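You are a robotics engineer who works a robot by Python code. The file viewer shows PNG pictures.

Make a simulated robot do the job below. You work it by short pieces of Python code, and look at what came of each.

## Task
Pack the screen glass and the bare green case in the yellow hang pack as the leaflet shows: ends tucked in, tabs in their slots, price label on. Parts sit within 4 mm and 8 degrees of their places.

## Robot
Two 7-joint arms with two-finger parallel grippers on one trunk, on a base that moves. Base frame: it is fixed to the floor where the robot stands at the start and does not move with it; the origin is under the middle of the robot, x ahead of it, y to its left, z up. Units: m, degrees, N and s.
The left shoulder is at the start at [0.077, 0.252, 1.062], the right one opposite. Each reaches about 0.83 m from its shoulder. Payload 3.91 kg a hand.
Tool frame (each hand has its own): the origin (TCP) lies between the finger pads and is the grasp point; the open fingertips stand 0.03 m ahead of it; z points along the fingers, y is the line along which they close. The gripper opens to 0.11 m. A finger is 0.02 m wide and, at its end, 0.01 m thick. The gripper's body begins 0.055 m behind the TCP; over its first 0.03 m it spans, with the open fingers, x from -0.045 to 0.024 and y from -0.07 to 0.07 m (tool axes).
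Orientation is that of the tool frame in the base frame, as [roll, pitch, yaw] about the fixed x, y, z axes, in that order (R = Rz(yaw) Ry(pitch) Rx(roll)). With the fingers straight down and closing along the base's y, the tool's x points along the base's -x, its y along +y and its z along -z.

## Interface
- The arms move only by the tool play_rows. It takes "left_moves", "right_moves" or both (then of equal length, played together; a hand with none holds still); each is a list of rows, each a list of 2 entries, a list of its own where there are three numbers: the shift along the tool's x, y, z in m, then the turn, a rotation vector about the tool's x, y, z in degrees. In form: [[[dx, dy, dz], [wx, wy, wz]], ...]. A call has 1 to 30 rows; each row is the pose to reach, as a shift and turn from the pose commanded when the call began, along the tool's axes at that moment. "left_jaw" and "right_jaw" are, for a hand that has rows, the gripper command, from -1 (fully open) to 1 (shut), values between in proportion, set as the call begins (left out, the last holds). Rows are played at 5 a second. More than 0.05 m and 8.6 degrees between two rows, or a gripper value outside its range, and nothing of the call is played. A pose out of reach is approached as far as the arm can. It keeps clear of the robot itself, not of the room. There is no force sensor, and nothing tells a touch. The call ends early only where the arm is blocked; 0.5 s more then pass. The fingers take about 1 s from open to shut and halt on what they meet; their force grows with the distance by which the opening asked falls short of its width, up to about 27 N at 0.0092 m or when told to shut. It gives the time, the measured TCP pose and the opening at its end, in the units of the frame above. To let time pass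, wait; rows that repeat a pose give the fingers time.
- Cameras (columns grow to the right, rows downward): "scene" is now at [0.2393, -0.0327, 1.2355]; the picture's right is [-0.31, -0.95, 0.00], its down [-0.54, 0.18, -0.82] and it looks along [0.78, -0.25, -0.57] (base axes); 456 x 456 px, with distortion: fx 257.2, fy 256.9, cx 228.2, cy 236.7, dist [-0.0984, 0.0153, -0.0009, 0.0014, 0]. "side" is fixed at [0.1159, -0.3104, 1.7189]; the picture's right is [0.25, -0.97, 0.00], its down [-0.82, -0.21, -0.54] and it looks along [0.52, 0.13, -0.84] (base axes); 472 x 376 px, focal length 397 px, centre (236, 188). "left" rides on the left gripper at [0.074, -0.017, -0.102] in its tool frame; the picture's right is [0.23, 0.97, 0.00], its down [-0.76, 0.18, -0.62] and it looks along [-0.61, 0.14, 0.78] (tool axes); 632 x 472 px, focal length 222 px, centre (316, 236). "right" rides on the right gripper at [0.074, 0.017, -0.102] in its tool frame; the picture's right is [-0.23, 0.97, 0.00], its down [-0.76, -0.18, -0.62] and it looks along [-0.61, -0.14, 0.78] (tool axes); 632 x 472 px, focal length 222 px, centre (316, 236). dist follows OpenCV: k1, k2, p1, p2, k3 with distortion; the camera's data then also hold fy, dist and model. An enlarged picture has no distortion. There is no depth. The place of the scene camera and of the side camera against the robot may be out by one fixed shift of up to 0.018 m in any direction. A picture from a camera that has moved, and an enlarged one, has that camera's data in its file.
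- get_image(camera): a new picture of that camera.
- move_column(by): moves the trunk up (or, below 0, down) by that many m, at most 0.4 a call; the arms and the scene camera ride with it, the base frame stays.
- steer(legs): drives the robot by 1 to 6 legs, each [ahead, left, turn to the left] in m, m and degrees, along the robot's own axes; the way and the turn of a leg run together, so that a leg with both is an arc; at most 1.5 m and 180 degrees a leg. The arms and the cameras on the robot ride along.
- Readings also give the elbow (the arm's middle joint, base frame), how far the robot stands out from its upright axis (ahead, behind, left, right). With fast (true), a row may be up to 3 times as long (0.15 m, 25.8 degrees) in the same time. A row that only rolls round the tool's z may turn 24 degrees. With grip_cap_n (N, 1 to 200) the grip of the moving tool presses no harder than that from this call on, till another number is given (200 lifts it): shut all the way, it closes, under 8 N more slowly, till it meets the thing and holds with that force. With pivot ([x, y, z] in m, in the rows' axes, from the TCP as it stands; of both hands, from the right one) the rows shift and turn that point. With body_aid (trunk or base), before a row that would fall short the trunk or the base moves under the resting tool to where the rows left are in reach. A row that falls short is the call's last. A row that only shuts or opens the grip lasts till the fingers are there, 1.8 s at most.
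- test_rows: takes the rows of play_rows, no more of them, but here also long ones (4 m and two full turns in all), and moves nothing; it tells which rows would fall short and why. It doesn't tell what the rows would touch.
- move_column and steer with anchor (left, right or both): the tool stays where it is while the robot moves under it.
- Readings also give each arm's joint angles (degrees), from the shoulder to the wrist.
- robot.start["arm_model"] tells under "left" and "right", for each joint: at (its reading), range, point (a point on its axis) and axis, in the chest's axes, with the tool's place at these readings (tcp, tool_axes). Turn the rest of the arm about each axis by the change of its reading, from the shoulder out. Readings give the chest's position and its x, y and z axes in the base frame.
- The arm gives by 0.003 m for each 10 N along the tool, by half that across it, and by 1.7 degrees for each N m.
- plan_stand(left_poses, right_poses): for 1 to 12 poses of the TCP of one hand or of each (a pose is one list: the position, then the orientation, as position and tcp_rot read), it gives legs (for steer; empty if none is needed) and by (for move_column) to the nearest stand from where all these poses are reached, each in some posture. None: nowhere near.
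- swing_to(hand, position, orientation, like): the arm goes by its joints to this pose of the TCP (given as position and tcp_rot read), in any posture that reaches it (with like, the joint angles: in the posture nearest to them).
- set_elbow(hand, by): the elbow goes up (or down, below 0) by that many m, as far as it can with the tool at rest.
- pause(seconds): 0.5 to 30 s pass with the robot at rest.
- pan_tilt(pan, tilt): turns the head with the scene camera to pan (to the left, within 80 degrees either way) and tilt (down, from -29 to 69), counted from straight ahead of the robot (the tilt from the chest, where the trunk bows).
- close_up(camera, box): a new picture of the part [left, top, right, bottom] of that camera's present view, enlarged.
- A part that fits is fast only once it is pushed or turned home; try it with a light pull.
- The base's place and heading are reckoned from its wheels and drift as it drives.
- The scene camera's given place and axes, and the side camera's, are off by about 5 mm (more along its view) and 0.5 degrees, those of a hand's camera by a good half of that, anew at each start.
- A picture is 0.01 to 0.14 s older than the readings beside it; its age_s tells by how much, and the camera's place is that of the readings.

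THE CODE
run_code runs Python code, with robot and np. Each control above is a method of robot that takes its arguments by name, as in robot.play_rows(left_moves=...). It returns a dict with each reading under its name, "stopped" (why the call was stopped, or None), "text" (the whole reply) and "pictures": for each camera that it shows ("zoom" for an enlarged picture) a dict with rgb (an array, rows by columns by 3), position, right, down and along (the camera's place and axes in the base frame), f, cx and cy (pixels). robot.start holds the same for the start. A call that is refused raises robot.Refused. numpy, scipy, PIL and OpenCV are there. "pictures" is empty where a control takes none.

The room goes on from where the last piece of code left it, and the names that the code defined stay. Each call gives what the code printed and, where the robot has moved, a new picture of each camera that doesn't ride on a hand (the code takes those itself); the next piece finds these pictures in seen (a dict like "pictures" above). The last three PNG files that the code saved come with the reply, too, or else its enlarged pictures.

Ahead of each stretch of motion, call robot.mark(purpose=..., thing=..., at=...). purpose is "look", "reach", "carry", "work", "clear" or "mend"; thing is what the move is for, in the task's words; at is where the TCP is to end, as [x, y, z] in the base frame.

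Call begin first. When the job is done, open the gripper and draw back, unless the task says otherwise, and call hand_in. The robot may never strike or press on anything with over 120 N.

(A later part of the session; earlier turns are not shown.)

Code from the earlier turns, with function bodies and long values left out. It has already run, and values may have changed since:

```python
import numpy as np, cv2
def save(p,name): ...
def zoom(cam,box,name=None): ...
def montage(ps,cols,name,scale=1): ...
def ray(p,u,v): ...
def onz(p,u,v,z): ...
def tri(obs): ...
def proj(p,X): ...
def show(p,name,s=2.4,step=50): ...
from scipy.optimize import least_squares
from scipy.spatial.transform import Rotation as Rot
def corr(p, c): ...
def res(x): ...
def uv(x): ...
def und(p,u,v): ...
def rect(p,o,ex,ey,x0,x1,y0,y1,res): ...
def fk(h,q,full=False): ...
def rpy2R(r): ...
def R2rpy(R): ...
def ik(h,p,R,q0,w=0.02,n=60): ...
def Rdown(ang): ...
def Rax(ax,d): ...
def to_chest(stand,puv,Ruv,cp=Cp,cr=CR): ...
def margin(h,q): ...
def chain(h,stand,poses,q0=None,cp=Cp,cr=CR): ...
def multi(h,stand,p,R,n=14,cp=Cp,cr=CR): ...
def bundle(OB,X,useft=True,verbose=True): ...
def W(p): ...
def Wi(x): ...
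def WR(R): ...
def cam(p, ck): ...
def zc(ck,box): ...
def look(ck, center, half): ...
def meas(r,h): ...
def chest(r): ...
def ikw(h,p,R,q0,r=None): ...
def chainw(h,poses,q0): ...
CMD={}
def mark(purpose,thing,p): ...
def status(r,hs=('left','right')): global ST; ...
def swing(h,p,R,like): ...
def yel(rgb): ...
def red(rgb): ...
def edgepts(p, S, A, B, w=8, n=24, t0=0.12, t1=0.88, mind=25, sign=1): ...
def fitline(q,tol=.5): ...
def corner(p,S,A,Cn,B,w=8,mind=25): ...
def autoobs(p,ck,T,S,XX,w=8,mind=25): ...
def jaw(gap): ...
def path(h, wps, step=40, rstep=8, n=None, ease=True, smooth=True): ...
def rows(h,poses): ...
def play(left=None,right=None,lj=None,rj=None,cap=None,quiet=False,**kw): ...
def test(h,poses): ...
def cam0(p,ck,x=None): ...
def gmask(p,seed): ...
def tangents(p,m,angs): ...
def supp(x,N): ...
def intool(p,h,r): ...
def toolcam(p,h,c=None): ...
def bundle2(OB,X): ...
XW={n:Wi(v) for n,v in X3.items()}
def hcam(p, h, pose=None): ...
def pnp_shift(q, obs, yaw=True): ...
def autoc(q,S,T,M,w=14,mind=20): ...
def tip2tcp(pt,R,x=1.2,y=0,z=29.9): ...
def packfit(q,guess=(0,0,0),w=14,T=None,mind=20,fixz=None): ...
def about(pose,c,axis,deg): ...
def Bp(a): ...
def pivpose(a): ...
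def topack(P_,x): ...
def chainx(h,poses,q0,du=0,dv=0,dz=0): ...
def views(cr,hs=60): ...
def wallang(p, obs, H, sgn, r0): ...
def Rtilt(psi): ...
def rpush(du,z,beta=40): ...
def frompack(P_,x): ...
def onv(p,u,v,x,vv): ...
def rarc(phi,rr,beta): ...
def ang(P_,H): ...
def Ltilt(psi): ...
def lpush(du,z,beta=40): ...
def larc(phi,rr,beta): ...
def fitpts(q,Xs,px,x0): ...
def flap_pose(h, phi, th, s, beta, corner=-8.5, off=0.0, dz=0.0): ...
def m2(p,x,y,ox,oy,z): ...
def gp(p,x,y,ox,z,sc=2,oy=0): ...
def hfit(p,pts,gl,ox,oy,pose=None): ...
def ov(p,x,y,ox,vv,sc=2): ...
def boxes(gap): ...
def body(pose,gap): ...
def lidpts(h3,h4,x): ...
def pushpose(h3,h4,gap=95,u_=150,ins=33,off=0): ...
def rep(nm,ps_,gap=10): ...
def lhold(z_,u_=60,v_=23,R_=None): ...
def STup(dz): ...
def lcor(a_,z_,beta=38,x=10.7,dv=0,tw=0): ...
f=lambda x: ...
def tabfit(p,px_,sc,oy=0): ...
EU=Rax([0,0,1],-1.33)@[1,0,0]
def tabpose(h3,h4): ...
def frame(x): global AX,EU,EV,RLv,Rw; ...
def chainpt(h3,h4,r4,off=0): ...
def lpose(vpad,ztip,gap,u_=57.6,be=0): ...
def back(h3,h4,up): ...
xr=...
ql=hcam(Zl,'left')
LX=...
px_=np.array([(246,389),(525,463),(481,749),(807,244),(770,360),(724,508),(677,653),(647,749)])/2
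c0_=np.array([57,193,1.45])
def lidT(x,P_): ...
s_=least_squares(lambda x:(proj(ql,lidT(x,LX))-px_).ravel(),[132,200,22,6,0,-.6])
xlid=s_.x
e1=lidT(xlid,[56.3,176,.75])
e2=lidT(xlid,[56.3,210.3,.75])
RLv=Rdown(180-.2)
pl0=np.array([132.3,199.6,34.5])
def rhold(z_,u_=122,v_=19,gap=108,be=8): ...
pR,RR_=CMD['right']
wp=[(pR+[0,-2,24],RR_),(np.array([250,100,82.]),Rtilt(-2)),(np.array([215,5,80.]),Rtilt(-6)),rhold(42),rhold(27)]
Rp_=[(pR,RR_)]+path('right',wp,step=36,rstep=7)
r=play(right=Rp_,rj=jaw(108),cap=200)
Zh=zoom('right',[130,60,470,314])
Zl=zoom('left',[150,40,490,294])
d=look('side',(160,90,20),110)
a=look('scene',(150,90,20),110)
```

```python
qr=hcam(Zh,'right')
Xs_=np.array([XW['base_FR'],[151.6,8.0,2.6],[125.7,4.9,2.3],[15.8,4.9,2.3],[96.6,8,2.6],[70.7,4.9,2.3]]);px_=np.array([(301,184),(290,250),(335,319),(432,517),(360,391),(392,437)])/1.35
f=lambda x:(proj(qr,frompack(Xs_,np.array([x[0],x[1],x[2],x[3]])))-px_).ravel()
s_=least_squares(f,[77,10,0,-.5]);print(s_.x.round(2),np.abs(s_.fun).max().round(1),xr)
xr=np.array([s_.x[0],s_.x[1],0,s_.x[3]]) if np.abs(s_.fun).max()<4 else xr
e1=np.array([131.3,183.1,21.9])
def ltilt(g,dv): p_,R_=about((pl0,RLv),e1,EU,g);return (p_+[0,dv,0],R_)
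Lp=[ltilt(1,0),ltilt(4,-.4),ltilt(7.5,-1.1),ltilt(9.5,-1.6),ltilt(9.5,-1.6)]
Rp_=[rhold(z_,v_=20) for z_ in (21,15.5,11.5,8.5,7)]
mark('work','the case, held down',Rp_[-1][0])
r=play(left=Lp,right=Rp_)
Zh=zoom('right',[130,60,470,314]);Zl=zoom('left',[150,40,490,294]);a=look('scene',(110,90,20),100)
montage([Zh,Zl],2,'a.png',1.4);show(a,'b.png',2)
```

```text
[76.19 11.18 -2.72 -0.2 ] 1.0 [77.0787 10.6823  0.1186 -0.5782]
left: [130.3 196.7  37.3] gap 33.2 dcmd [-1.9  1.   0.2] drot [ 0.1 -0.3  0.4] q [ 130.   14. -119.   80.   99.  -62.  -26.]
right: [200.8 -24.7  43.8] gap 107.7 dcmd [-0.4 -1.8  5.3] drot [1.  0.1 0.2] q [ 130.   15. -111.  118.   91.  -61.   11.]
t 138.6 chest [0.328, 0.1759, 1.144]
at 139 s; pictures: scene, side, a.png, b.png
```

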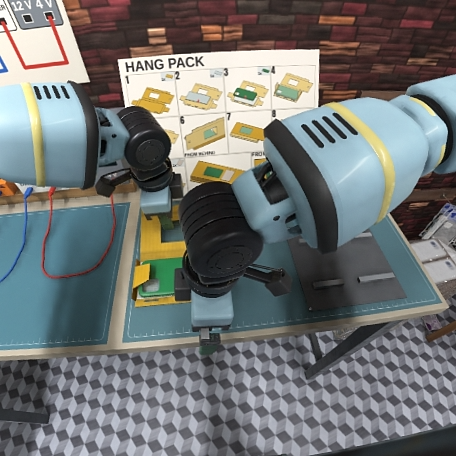

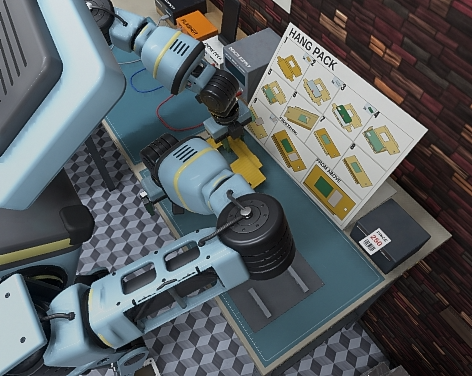

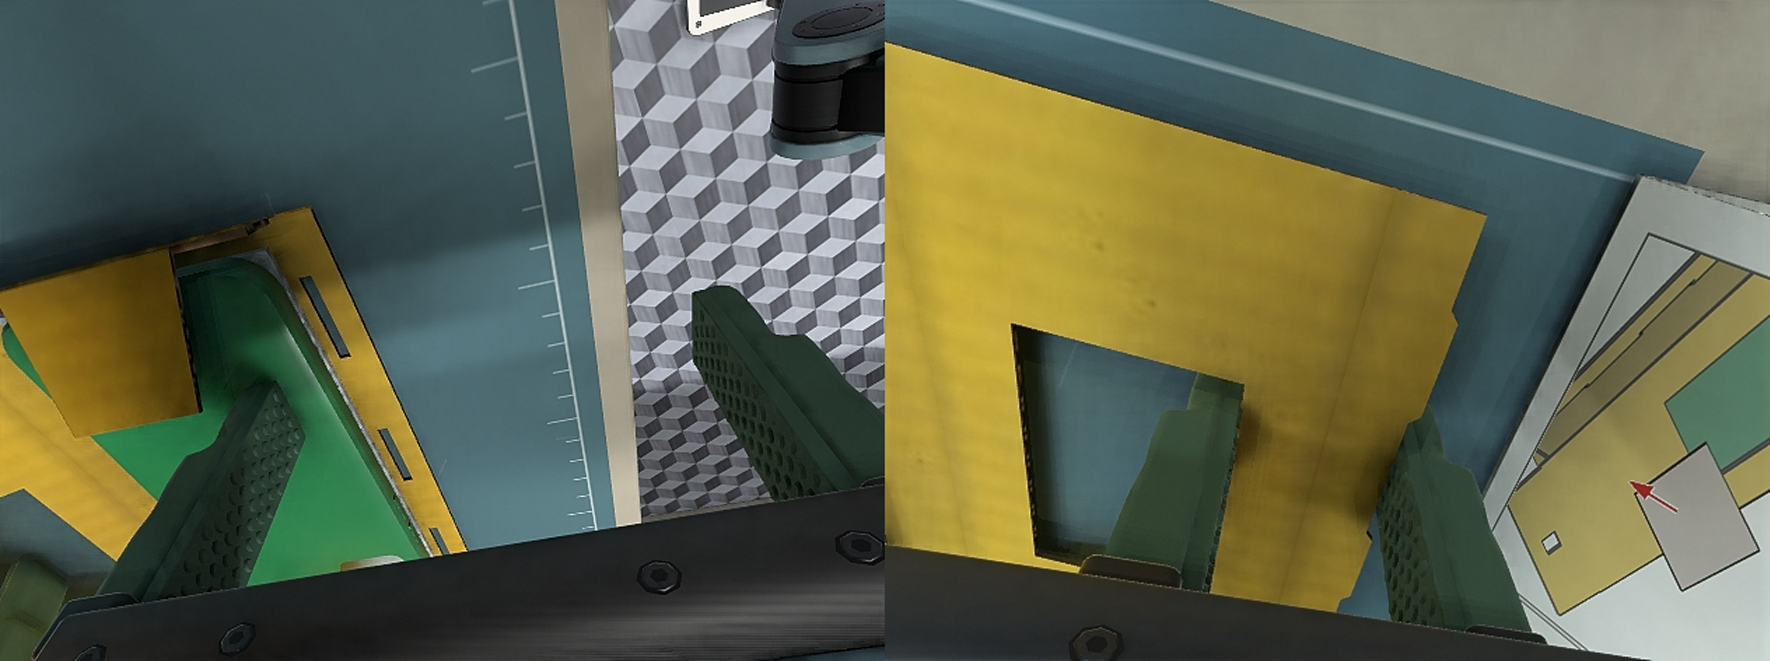

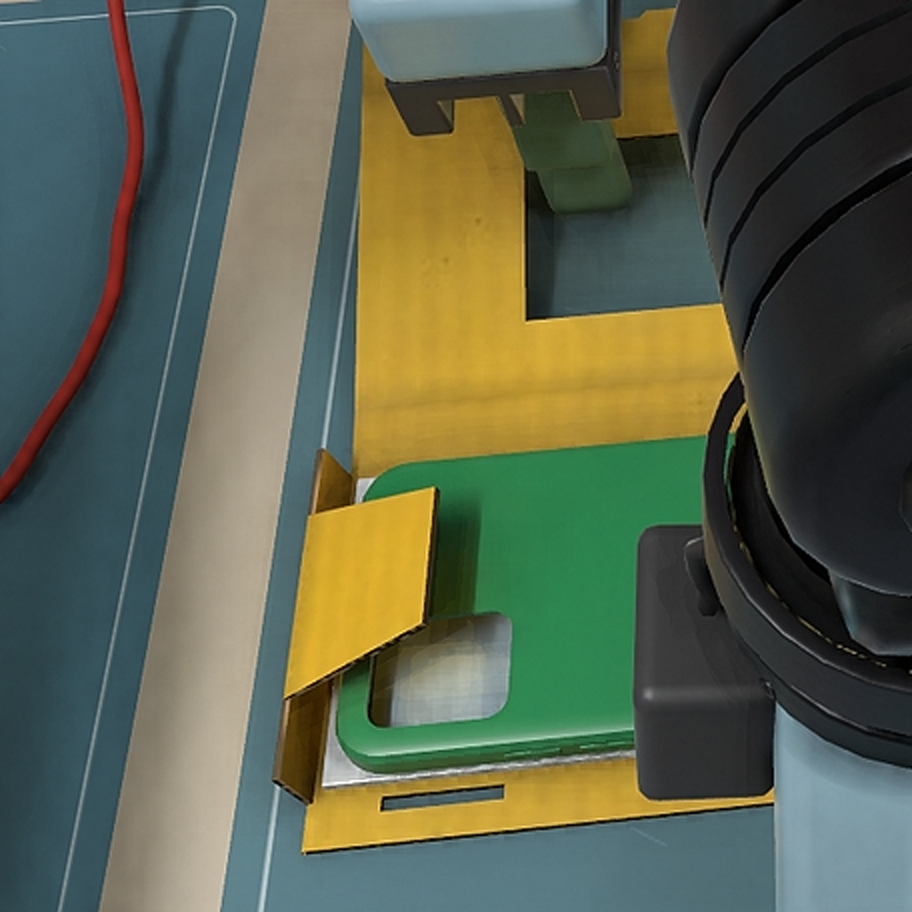

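```python
H3l=np.array([101.4,.75])
def chain(h3,h4,r4,off=0):
    a3,a4=np.radians([h3,h3+h4]);d_=np.array([np.cos(a4),np.sin(a4)]);return H3l+16.7*np.array([np.cos(a3),np.sin(a3)])+d_*r4+np.array([d_[1],-d_[0]])*off
def split(g): return np.interp(g,[0,16,45,60,75,90,105,120,135,160,180],[0,8.7,24,35,47,60,72,81,87,90,90])
def ledge(g,bite,lean,u_,gap=30.5,out=0.):
    # rear pad of the left hand on the lid's far edge (g<=90) or its tip on the lid's back (g>90)
    h3=split(g);R_=Rax(EU,lean)@RLv
    if g<=90+lean: P_=chain(h3,g-h3,100.6+out,.75*np.sin(np.radians(g)));zt=30.3-bite
    else: P_=chain(h3,g-h3,100.6-bite,.75+out);zt=30.3
    return (np.array([u_+74.7,P_[0],P_[1]])-R_@np.array([0,gap/2,zt]),R_)
print(ledge(16.3,22,9.5,57.6,33.1)[0].round(1),CMD['left'][0].round(1))
Lp=[ledge(18.5,22,9.3,57.6,32.7),ledge(23,22,8.5,57.6,31.8,.2),ledge(29,22,7,57.6,30.7,.4),ledge(36,22,5.5,57.6,30.5,.5),ledge(44,22,3.5,57.6,30.5,.5),ledge(52,23,2,57.6,30.5,.3),ledge(59,24,.5,57,30.5),ledge(62,24.5,0,56.5,30.5)]
print(np.array([p_[0] for p_ in Lp]).round(1))
mark('work','spine and lid',Lp[-1][0])
r=play(left=Lp)
print([l for l in r['text'].split('\n') if 'reach' in l or 'stop' in l])
Zh=zoom('right',[0,120,400,419]);Zl=zoom('left',[90,30,490,329]);a=look('scene',(110,90,50),110);d=look('side',(170,140,60),90)
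montage([Zh,Zl,a,d],2,'a.png',1.35)
```

```text
[132.2 196.8  36.8] [132.3 195.7  37.1]
[[132.2 195.8  40.9]
 [132.2 193.7  49.3]
 [132.2 189.8  60.2]
 [132.2 183.2  72.1]
 [132.2 174.1  84.6]
 [132.2 163.1  94.8]
 [131.6 152.3 102.2]
 [131.1 147.4 105. ]]
left: [129.4 147.5 104.9] gap 30.9 dcmd [-1.7  0.2 -0.1] drot [-0.2  0.2  0.1] q [ 137.   17. -115.   86.  111.  -74.  -28.]
right: [200.6 -24.7  43.6] gap 107.8 dcmd [-0.5 -1.8  5.1] drot [1.3 0.2 0.2] q [ 131.   15. -111.  118.   91.  -61.   12.]
t 140.7 chest [0.3282, 0.1748, 1.1404]
[]
at 141 s; pictures: scene, side, a.png
```

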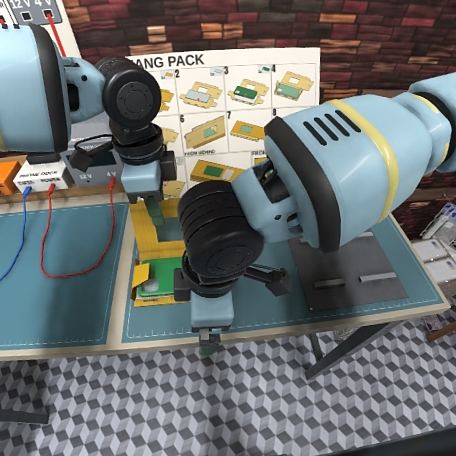

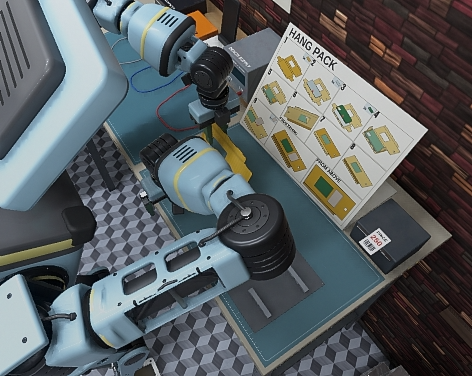

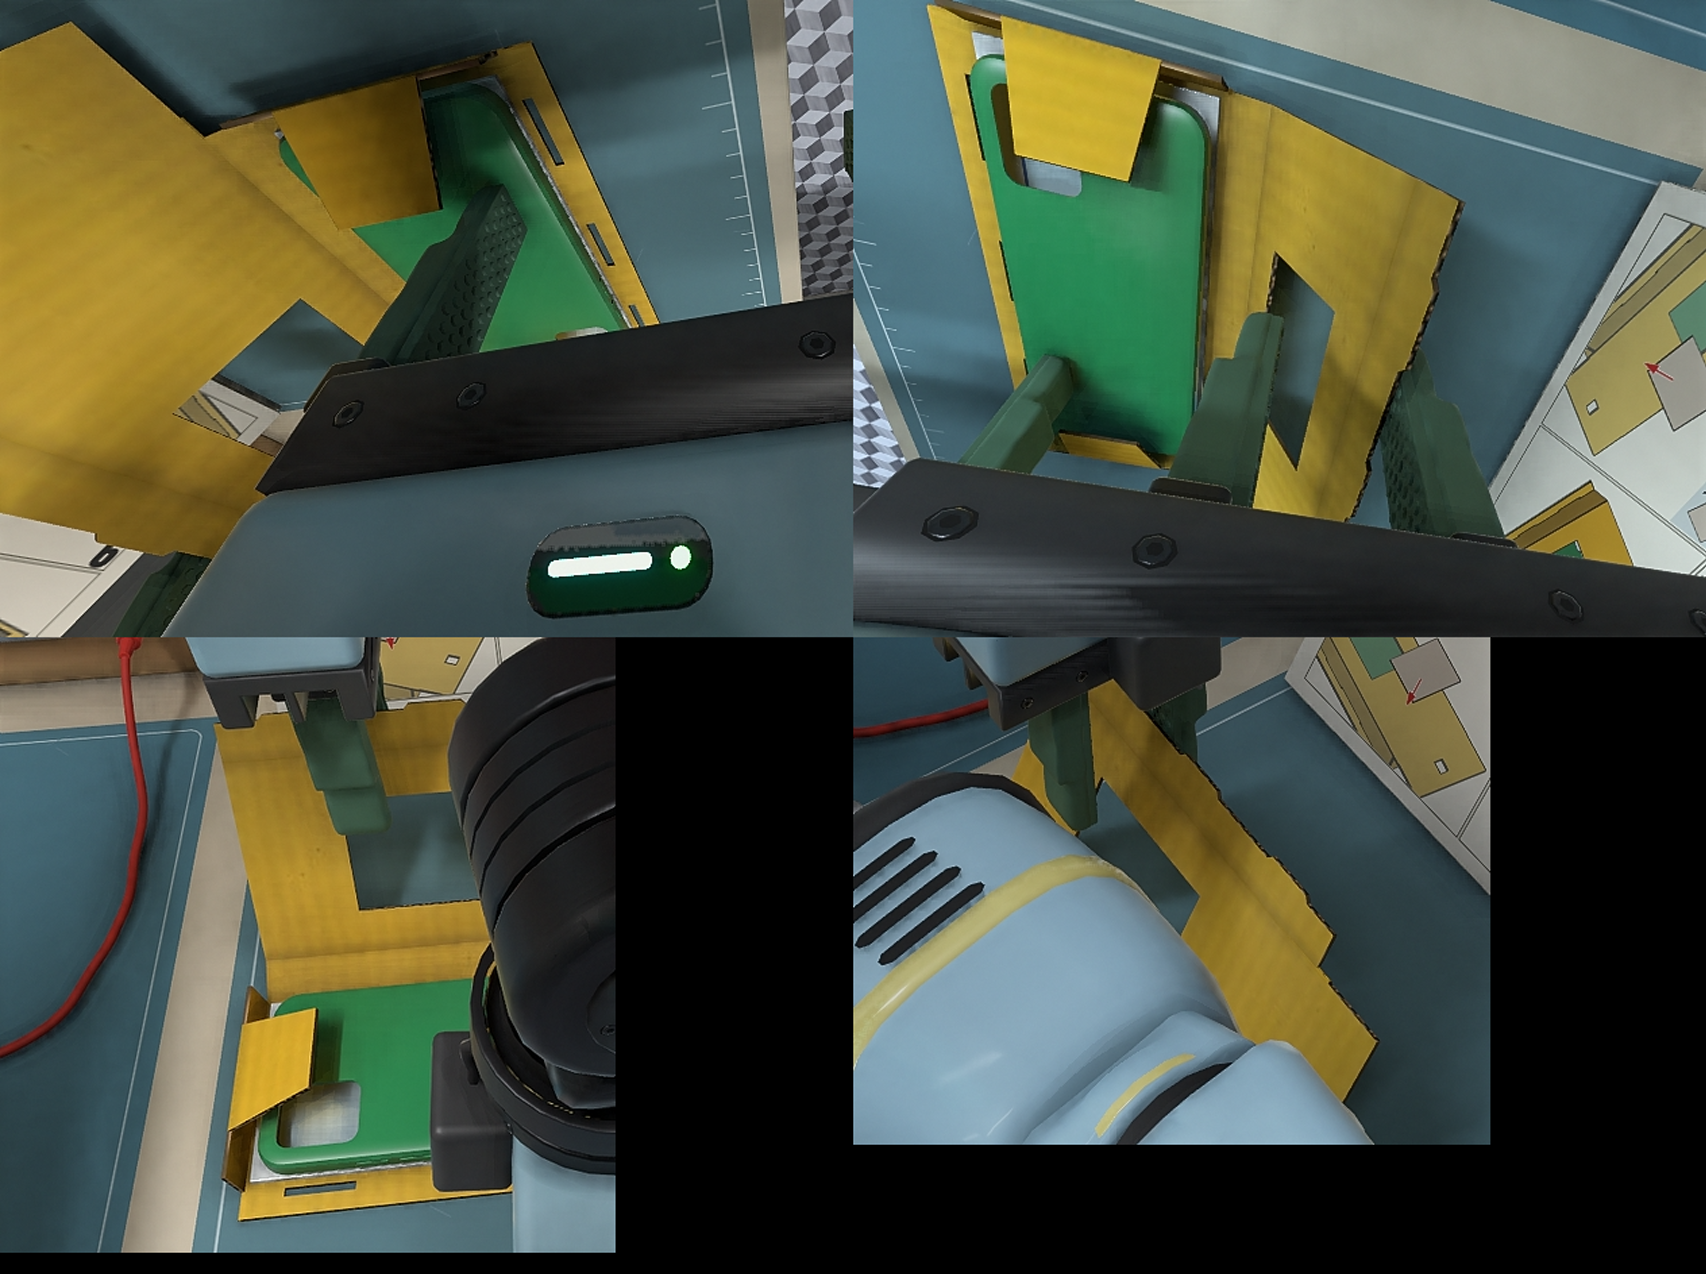

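```python
ql=hcam(Zl,'left')
def onu(p,x,y,uu,xp):
    o,d=ray(p,x,y);n=Rax([0,0,1],xp[3])@[1,0,0];P_=frompack([uu,0,0],xp);return topack(o+d*((P_-o)@n)/(d@n),xp)
Xs_=np.array([XW['base_FL'],[1.6,90.1,2.3],[2.1,11.9,2.3],[15.8,4.9,1.45]]);px_=(np.array([(928,4),(1220,97),(972,31),(966,76)])-[853,0])/1.35
f=lambda x:(proj(ql,frompack(Xs_,np.array([x[0],x[1],x[2],-.3])))-px_).ravel()
s_=least_squares(f,[75,8,0]);print(s_.x.round(2),np.abs(s_.fun).max().round(1));xl2=np.array([*s_.x,-.3])
E=[onu(ql,(x_-853)/1.35,y_/1.35,.6,xl2) for x_,y_ in [(1229,93),(1270,104),(1436,187),(1462,202)]];print(E)
print([round(float(np.degrees(np.arctan2(b_[2]-a_[2],b_[1]-a_[1])))) for a_,b_ in zip(E,E[1:])])
print('finger tip',topack(CMD['left'][0]+RLv@[0,15.3,30.3],xl2))
```

```text
[77.94  6.14 -3.13] 3.1
[array([ 0.6, 92.2, -1.9]), array([  0.6, 106.6,  -3.4]), array([  0.6, 154.9,  78.8]), array([  0.6, 159.1,  89.5])]
[-6, 60, 69]
finger tip [ 52.7 156.4  77.8]
at 141 s; pictures: none, as the robot has not moved
```

```python
a=look('scene',(95,110,50),70);show(a,'a.png',2.5)
b_=look('scene',(110,30,5),45)
Xp=np.array([76.0,7.3,0,-.3])
for nm,P_ in dict(FL=XW['base_FL']).items(): print(proj(b_,frompack([P_],Xp))*2)
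show(b_,'b.png',2)
```

```text
[[230.2442 629.8037]]
at 141 s; pictures: a.png, b.png
```

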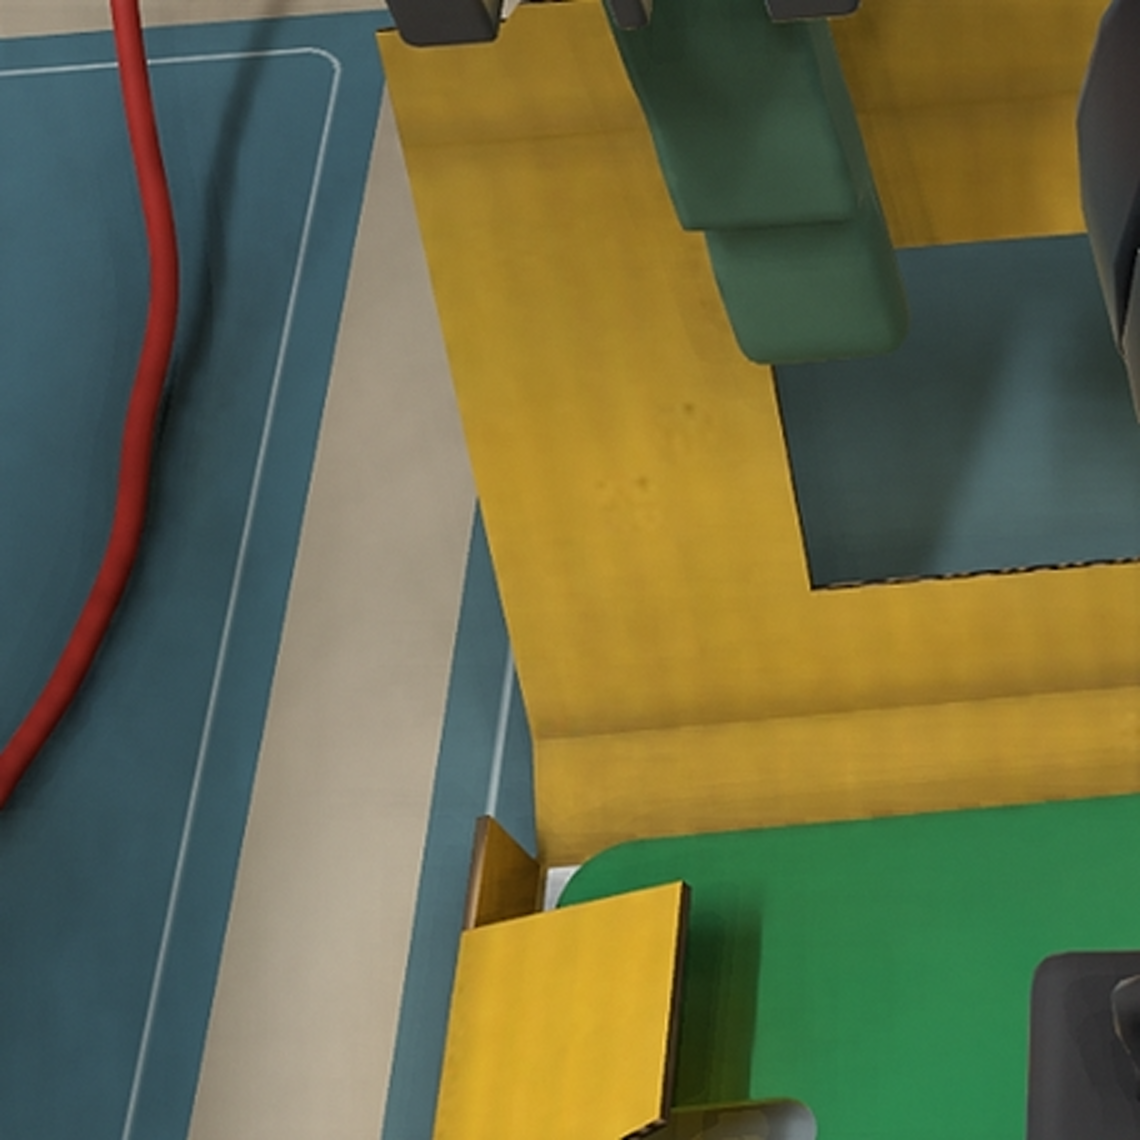

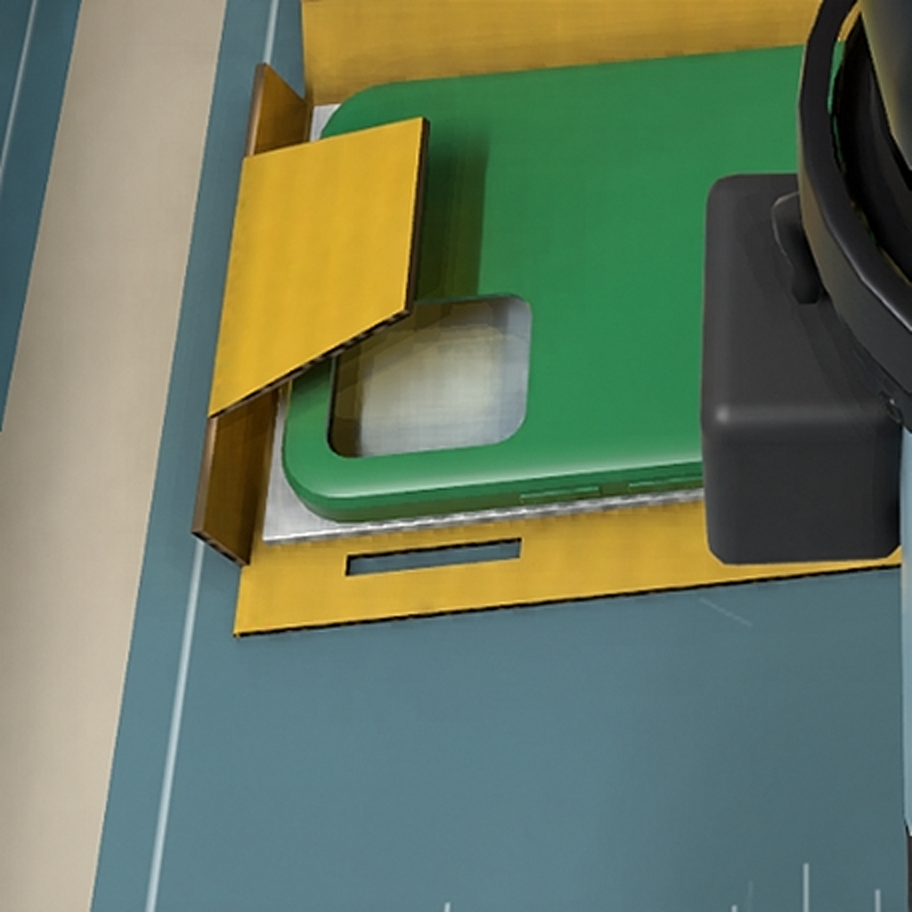

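```python
xs_=fitpts(b_,np.array([XW['base_FL'],[15.7,5.1,1.45],[15.7,8,1.45],[41.5,8.1,1.45],[41.5,5.1,1.45]]),np.array([(235,633),(346,575),(348,556),(521,538),(520,558)])/2,[76,7,0,-.3]) 
FLw=onz(b_,235/2,633/2,1.45);xs_=np.array([76.,7.3,0,-.2]);xs_[:2]+=(FLw-frompack(XW['base_FL'],xs_))[:2];print(xs_)
def chainP(h3,h4,h5,u_,seg,r_,th=.75):
    a3,a4,a5=np.radians([h3,h3+h4,h3+h4+h5]);P_=np.array([93,.75]);ang=a3
    for i_,(aa,L_) in enumerate(((a3,16.7),(a4,85.3),(a5,15.3))):
        d_=np.array([np.cos(aa),np.sin(aa)])
        if i_==seg: P_=P_+d_*r_+th*np.array([-d_[1],d_[0]]);break
        P_=P_+d_*L_
    return np.array([u_,*P_])
obs=[((.5,0,16.7),(535,740)),((.8,1,85.3),(406,150)),((1,2,15.3),(377,33)),((41.8,1,18.4),(812,589))]
f=lambda x:np.concatenate([(proj(a,frompack([chainP(*x,*k)],xs_))[0]*2.5-p_) for k,p_ in obs])
s_=least_squares(f,[35,27,4]);print(s_.x.round(1),s_.fun.round(0))
```

```text
[76.65  6.91 -0.04 -0.19] res 0.4
[76.6771  6.8416  0.     -0.2   ]
[31.1 32.4  1.3] [-1. -7. -2. -2.  1.  1.  4.  1.]
at 141 s; pictures: none, as the robot has not moved
```

```python
H3l=np.array([101.,.75])
def split(g): return np.interp(g,[0,62,75,90,105,120,135,160,180],[0,33,43,55,67,77,84,89,90])
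Lp=[ledge(66,25,0,54),ledge(73,26.5,0,47),ledge(81,28.5,0,38),ledge(89,30,0,29),ledge(97,30,0,26),ledge(105,30,0,26),ledge(112,30,0,26),ledge(116,30,0,26)]
print(np.array([p_[0] for p_ in Lp]).round(1));test('left',Lp)
mark('work','spine and lid',Lp[-1][0])
r=play(left=Lp)
print([l for l in r['text'].split('\n') if 'reach' in l or 'stop' in l])
Zh=zoom('right',[0,120,400,419]);Zl=zoom('left',[170,90,470,314]);a=look('scene',(100,70,50),90);d=look('side',(170,90,60),110)
montage([Zh,Zl,a,d],2,'a.png',1.35)
```

```text
[[128.6 140.8 107.5]
 [121.6 128.4 111.6]
 [112.6 113.4 114.2]
 [103.6  98.  115.2]
 [100.6  86.1 115.8]
 [100.6  74.7 114.8]
 [100.6  65.3 112.6]
 [100.6  60.  110.9]]
every row is in reach
left: [ 99.2  61.5 112.3] gap 30.9 dcmd [-1.5  1.5  1.4] drot [-0.1  0.1  0.1] q [ 143.   26. -116.  109.  108.  -70.  -16.]
right: [199.7 -25.   43.8] gap 107.7 dcmd [-1.5 -2.1  5.3] drot [1.2 0.3 0.4] q [ 131.   15. -111.  118.   91.  -61.   11.]
t 142.7 chest [0.3284, 0.1747, 1.1426]
[]
at 143 s; pictures: scene, side, a.png
```

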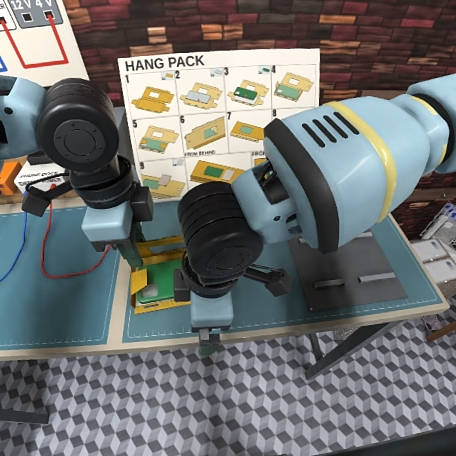

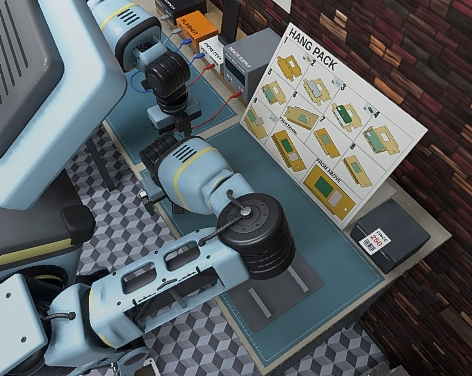

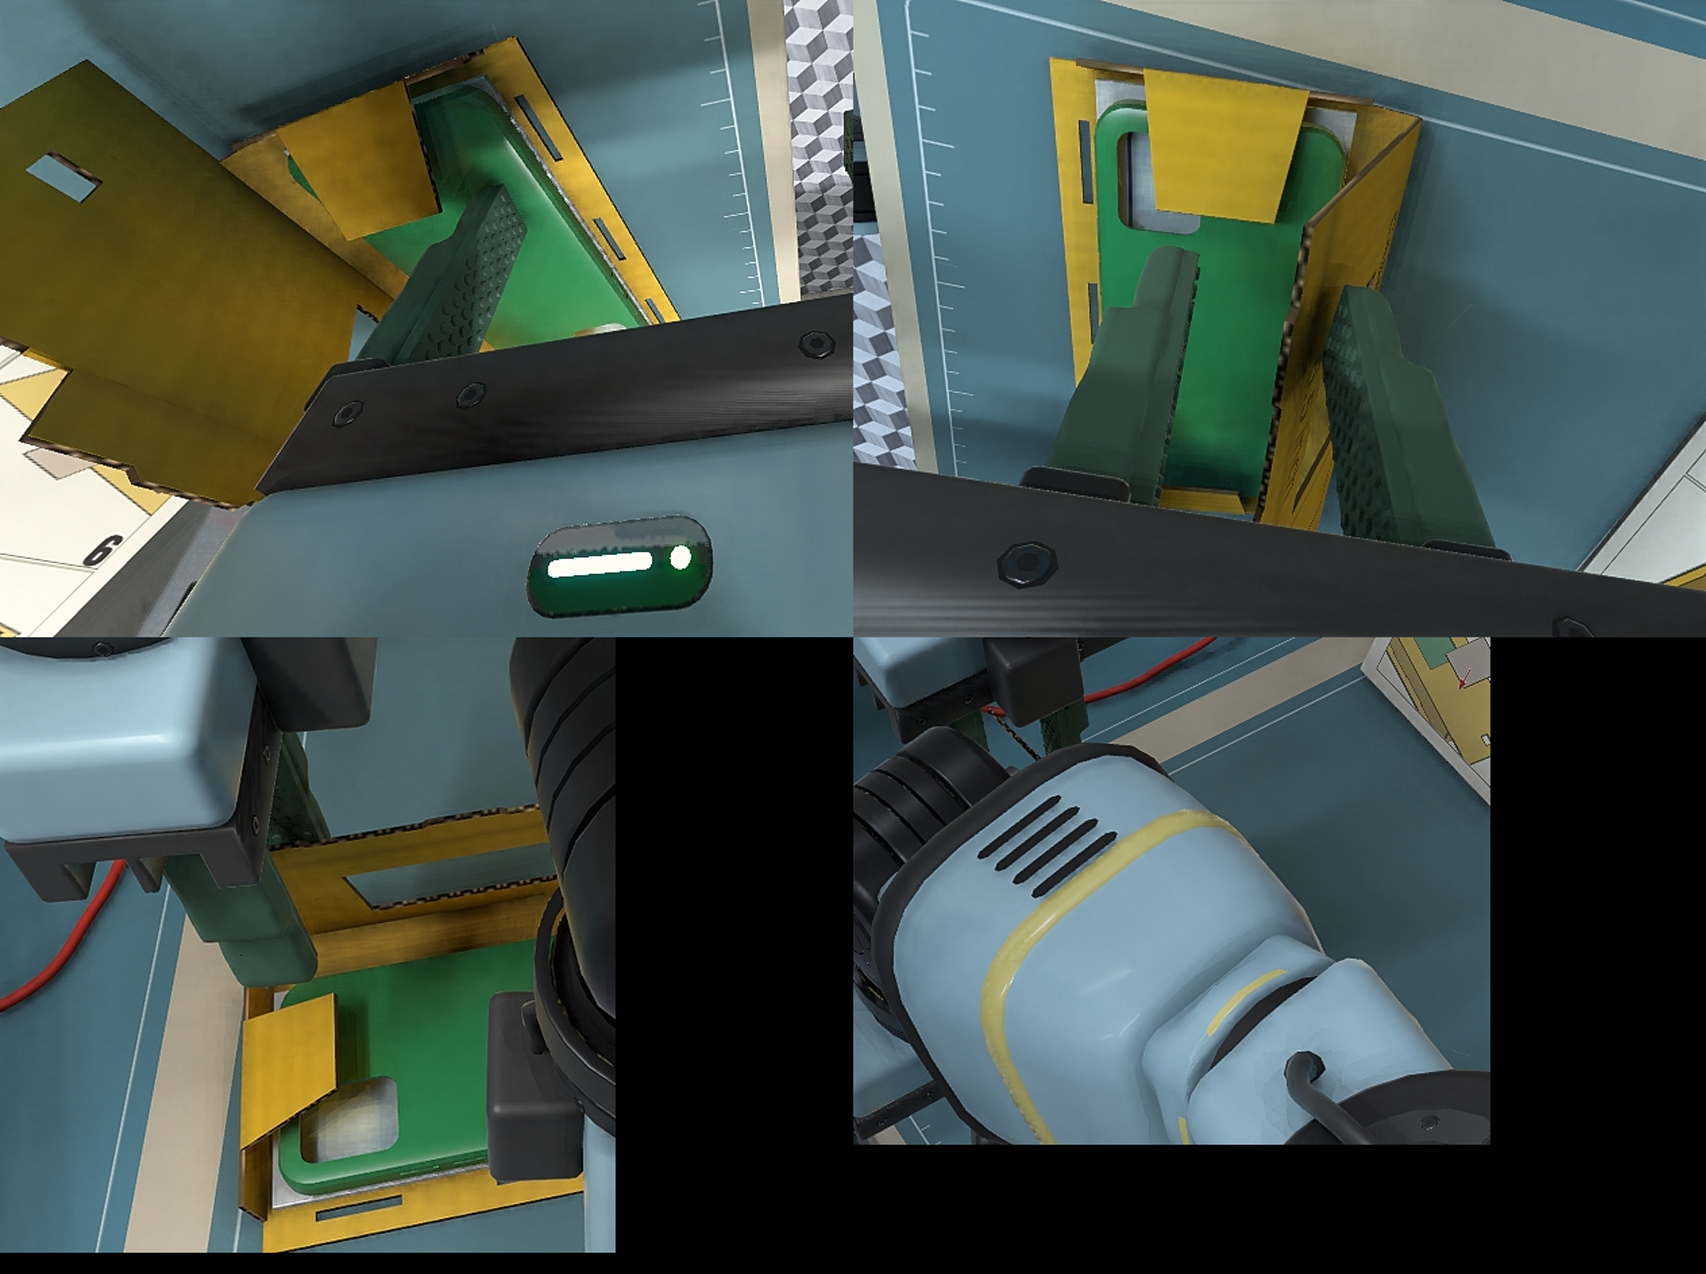

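```python
b_=look('scene',(115,20,5),50);show(b_,'b.png',2.2)
Zl=zoom('left',[210,90,410,239]);show(Zl,'a.png',2)
Zh=zoom('right',[170,125,330,245]);show(Zh,'c.png',2)
```

```text
at 143 s; pictures: b.png, a.png, c.png
```

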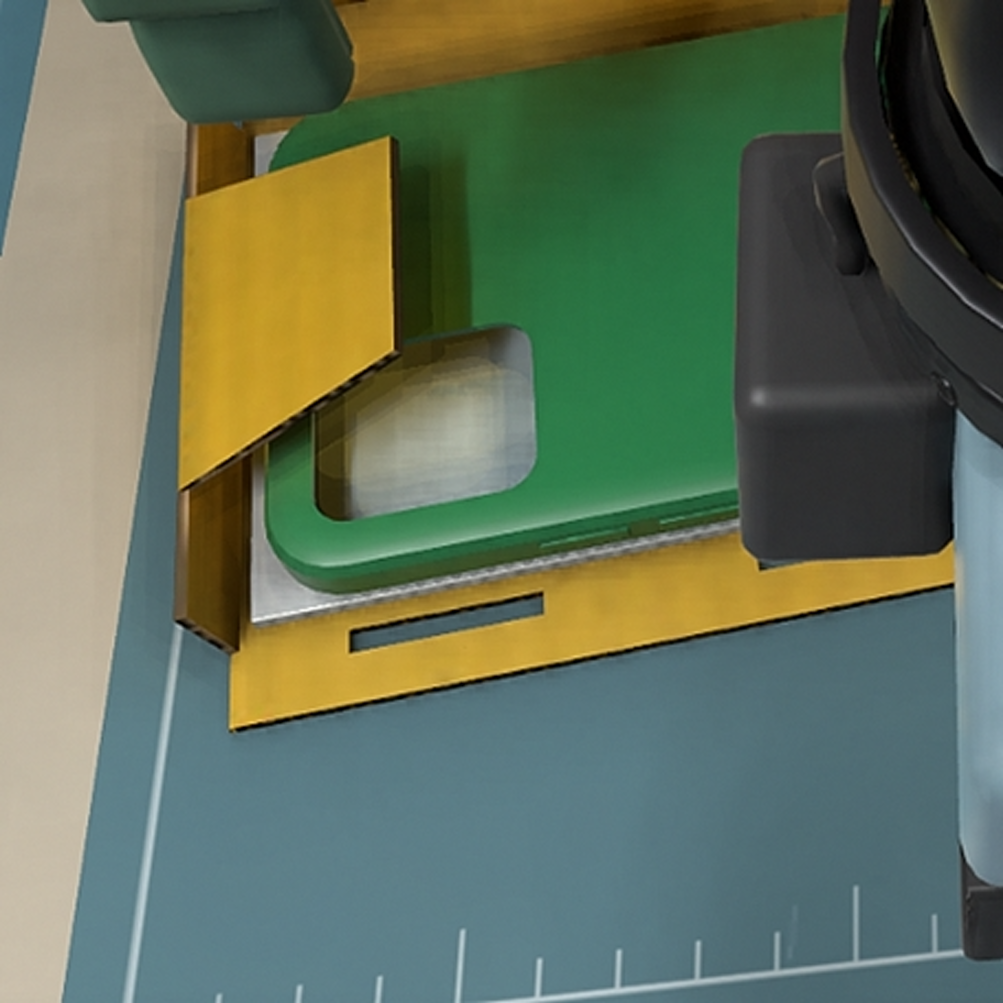

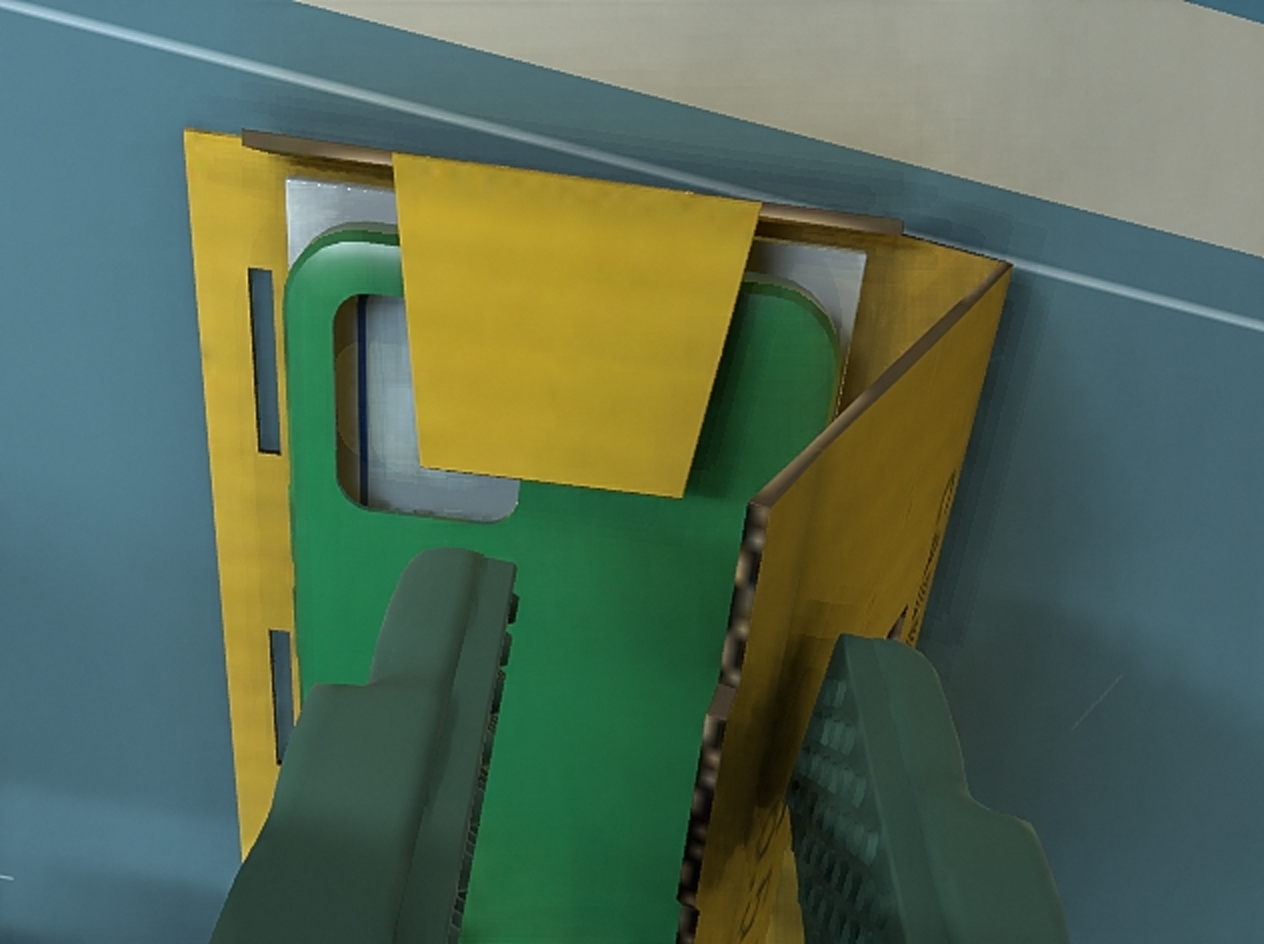

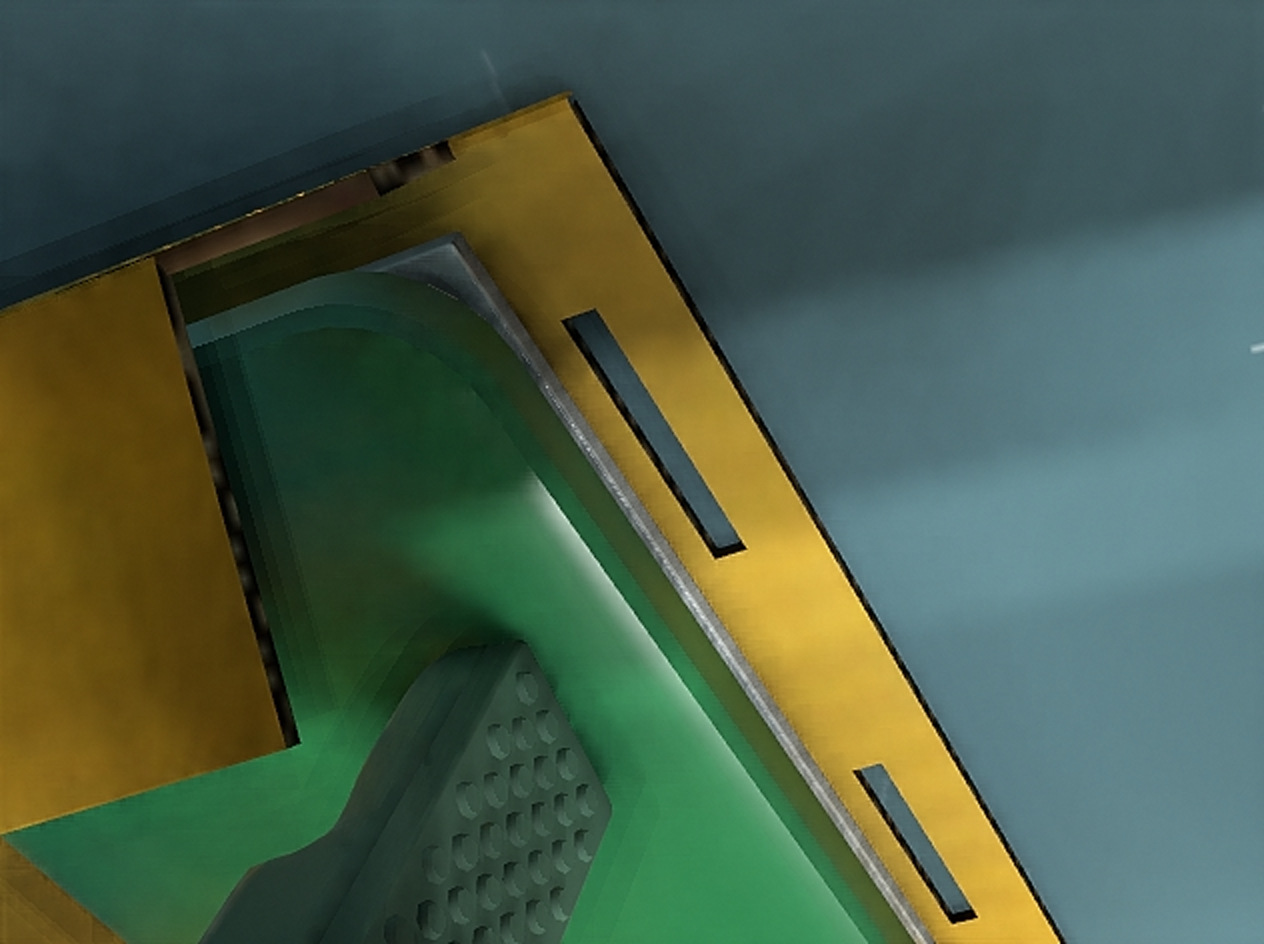

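```python
S1=np.array([XW['base_FL'],[15.7,5.1,1.45],[15.7,8,1.45],[41.5,8.1,1.45],[41.5,5.1,1.45],[70.7,5.1,1.45]])
xs_=fitpts(b_,S1,np.array([(231,728),(351,651),(351,630),(542,593),(543,614),(760,570)])/2.2,[76,0,0,5])
print('glass FL',topack(onz(b_,252/2.2,623/2.2,1.45+xs_[2]),xs_))
ql=hcam(Zl,'left')
xl_=fitpts(ql,S1,np.array([(184,130),(248,268),(272,270),(280,455),(258,453),(269,631)])/2,[76,0,0,5])
xl_f=least_squares(lambda x:(proj(ql,frompack(S1,np.array([*x,xs_[3]])))-np.array([(184,130),(248,268),(272,270),(280,455),(258,453),(269,631)])/2).ravel(),[76,0,0]).x;xl_=np.array([*xl_f,xs_[3]]);print(xl_)
print('glass FL, BL',[topack(onz(ql,x_/2,y_/2,2.3+xl_[2]),xl_) for x_,y_ in [(286,179),(866,252)]])
obs=[((.5,0,16.7,0),(1009,265)),((1,2,15.3,0),(758,504)),((18.8,2,17.3,0),(718,712))]
f=lambda x:np.concatenate([(proj(ql,frompack([chainP(*x,*k)],xl_))[0]*2-p_) for k,p_ in obs]+[[x[2]*1.]])
s_=least_squares(f,[55,55,0]);print(s_.x.round(1),s_.fun.round(0))
print('left pad tip in pack',topack(CMD['left'][0]+RLv@[0,15.4,30.3],xl_),'H4',chainP(*s_.x,0,0,16.7,0))
qr=hcam(Zh,'right')
S3=np.array([XW['base_FR'],[151.6,8.1,1.45],[151.6,5.1,1.45],[125.7,5.1,1.45],[125.7,8.1,1.45],[96.5,8.1,1.45],[96.5,5.1,1.45],[70.7,5.1,1.45],[70.7,8.1,1.45]])
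xr=fitpts(qr,S3,np.array([(571,97),(562,321),(595,310),(746,548),(715,558),(853,771),(882,765),(976,917),(950,923)])/2,[76,0,0,5])
print('glass FR',topack(onz(qr,456/2,234/2,2.3+xr[2]),xr))
```

```text
[72.67  2.1  -0.9   5.72] res 0.5
glass FL [ 2.7 11.9  1.5]
[72.1   1.94  0.6   5.28] res 0.7
[71.8085  2.276   0.3429  5.7225]
glass FL, BL [array([ 4. , 10.8,  2.3]), array([ 3.3, 88. ,  2.3])]
[27.6 86.  -0.4] [15. -4.  0.  3. -2.  3. -0.]
left pad tip in pack [31.5 78.5 80.3] H4 [  0.     107.8034   8.4797]
[74.96  4.61 -6.17  5.31] res 2.0
glass FR [161.2  11.7   2.3]
at 143 s; pictures: none, as the robot has not moved
```

```python
Zw=zoom('right',[0,110,440,438]);show(Zw,'a.png',2.6)
a=look('scene',(150,-40,0),110);show(a,'b.png',2)
```

```text
at 143 s; pictures: a.png, b.png
```

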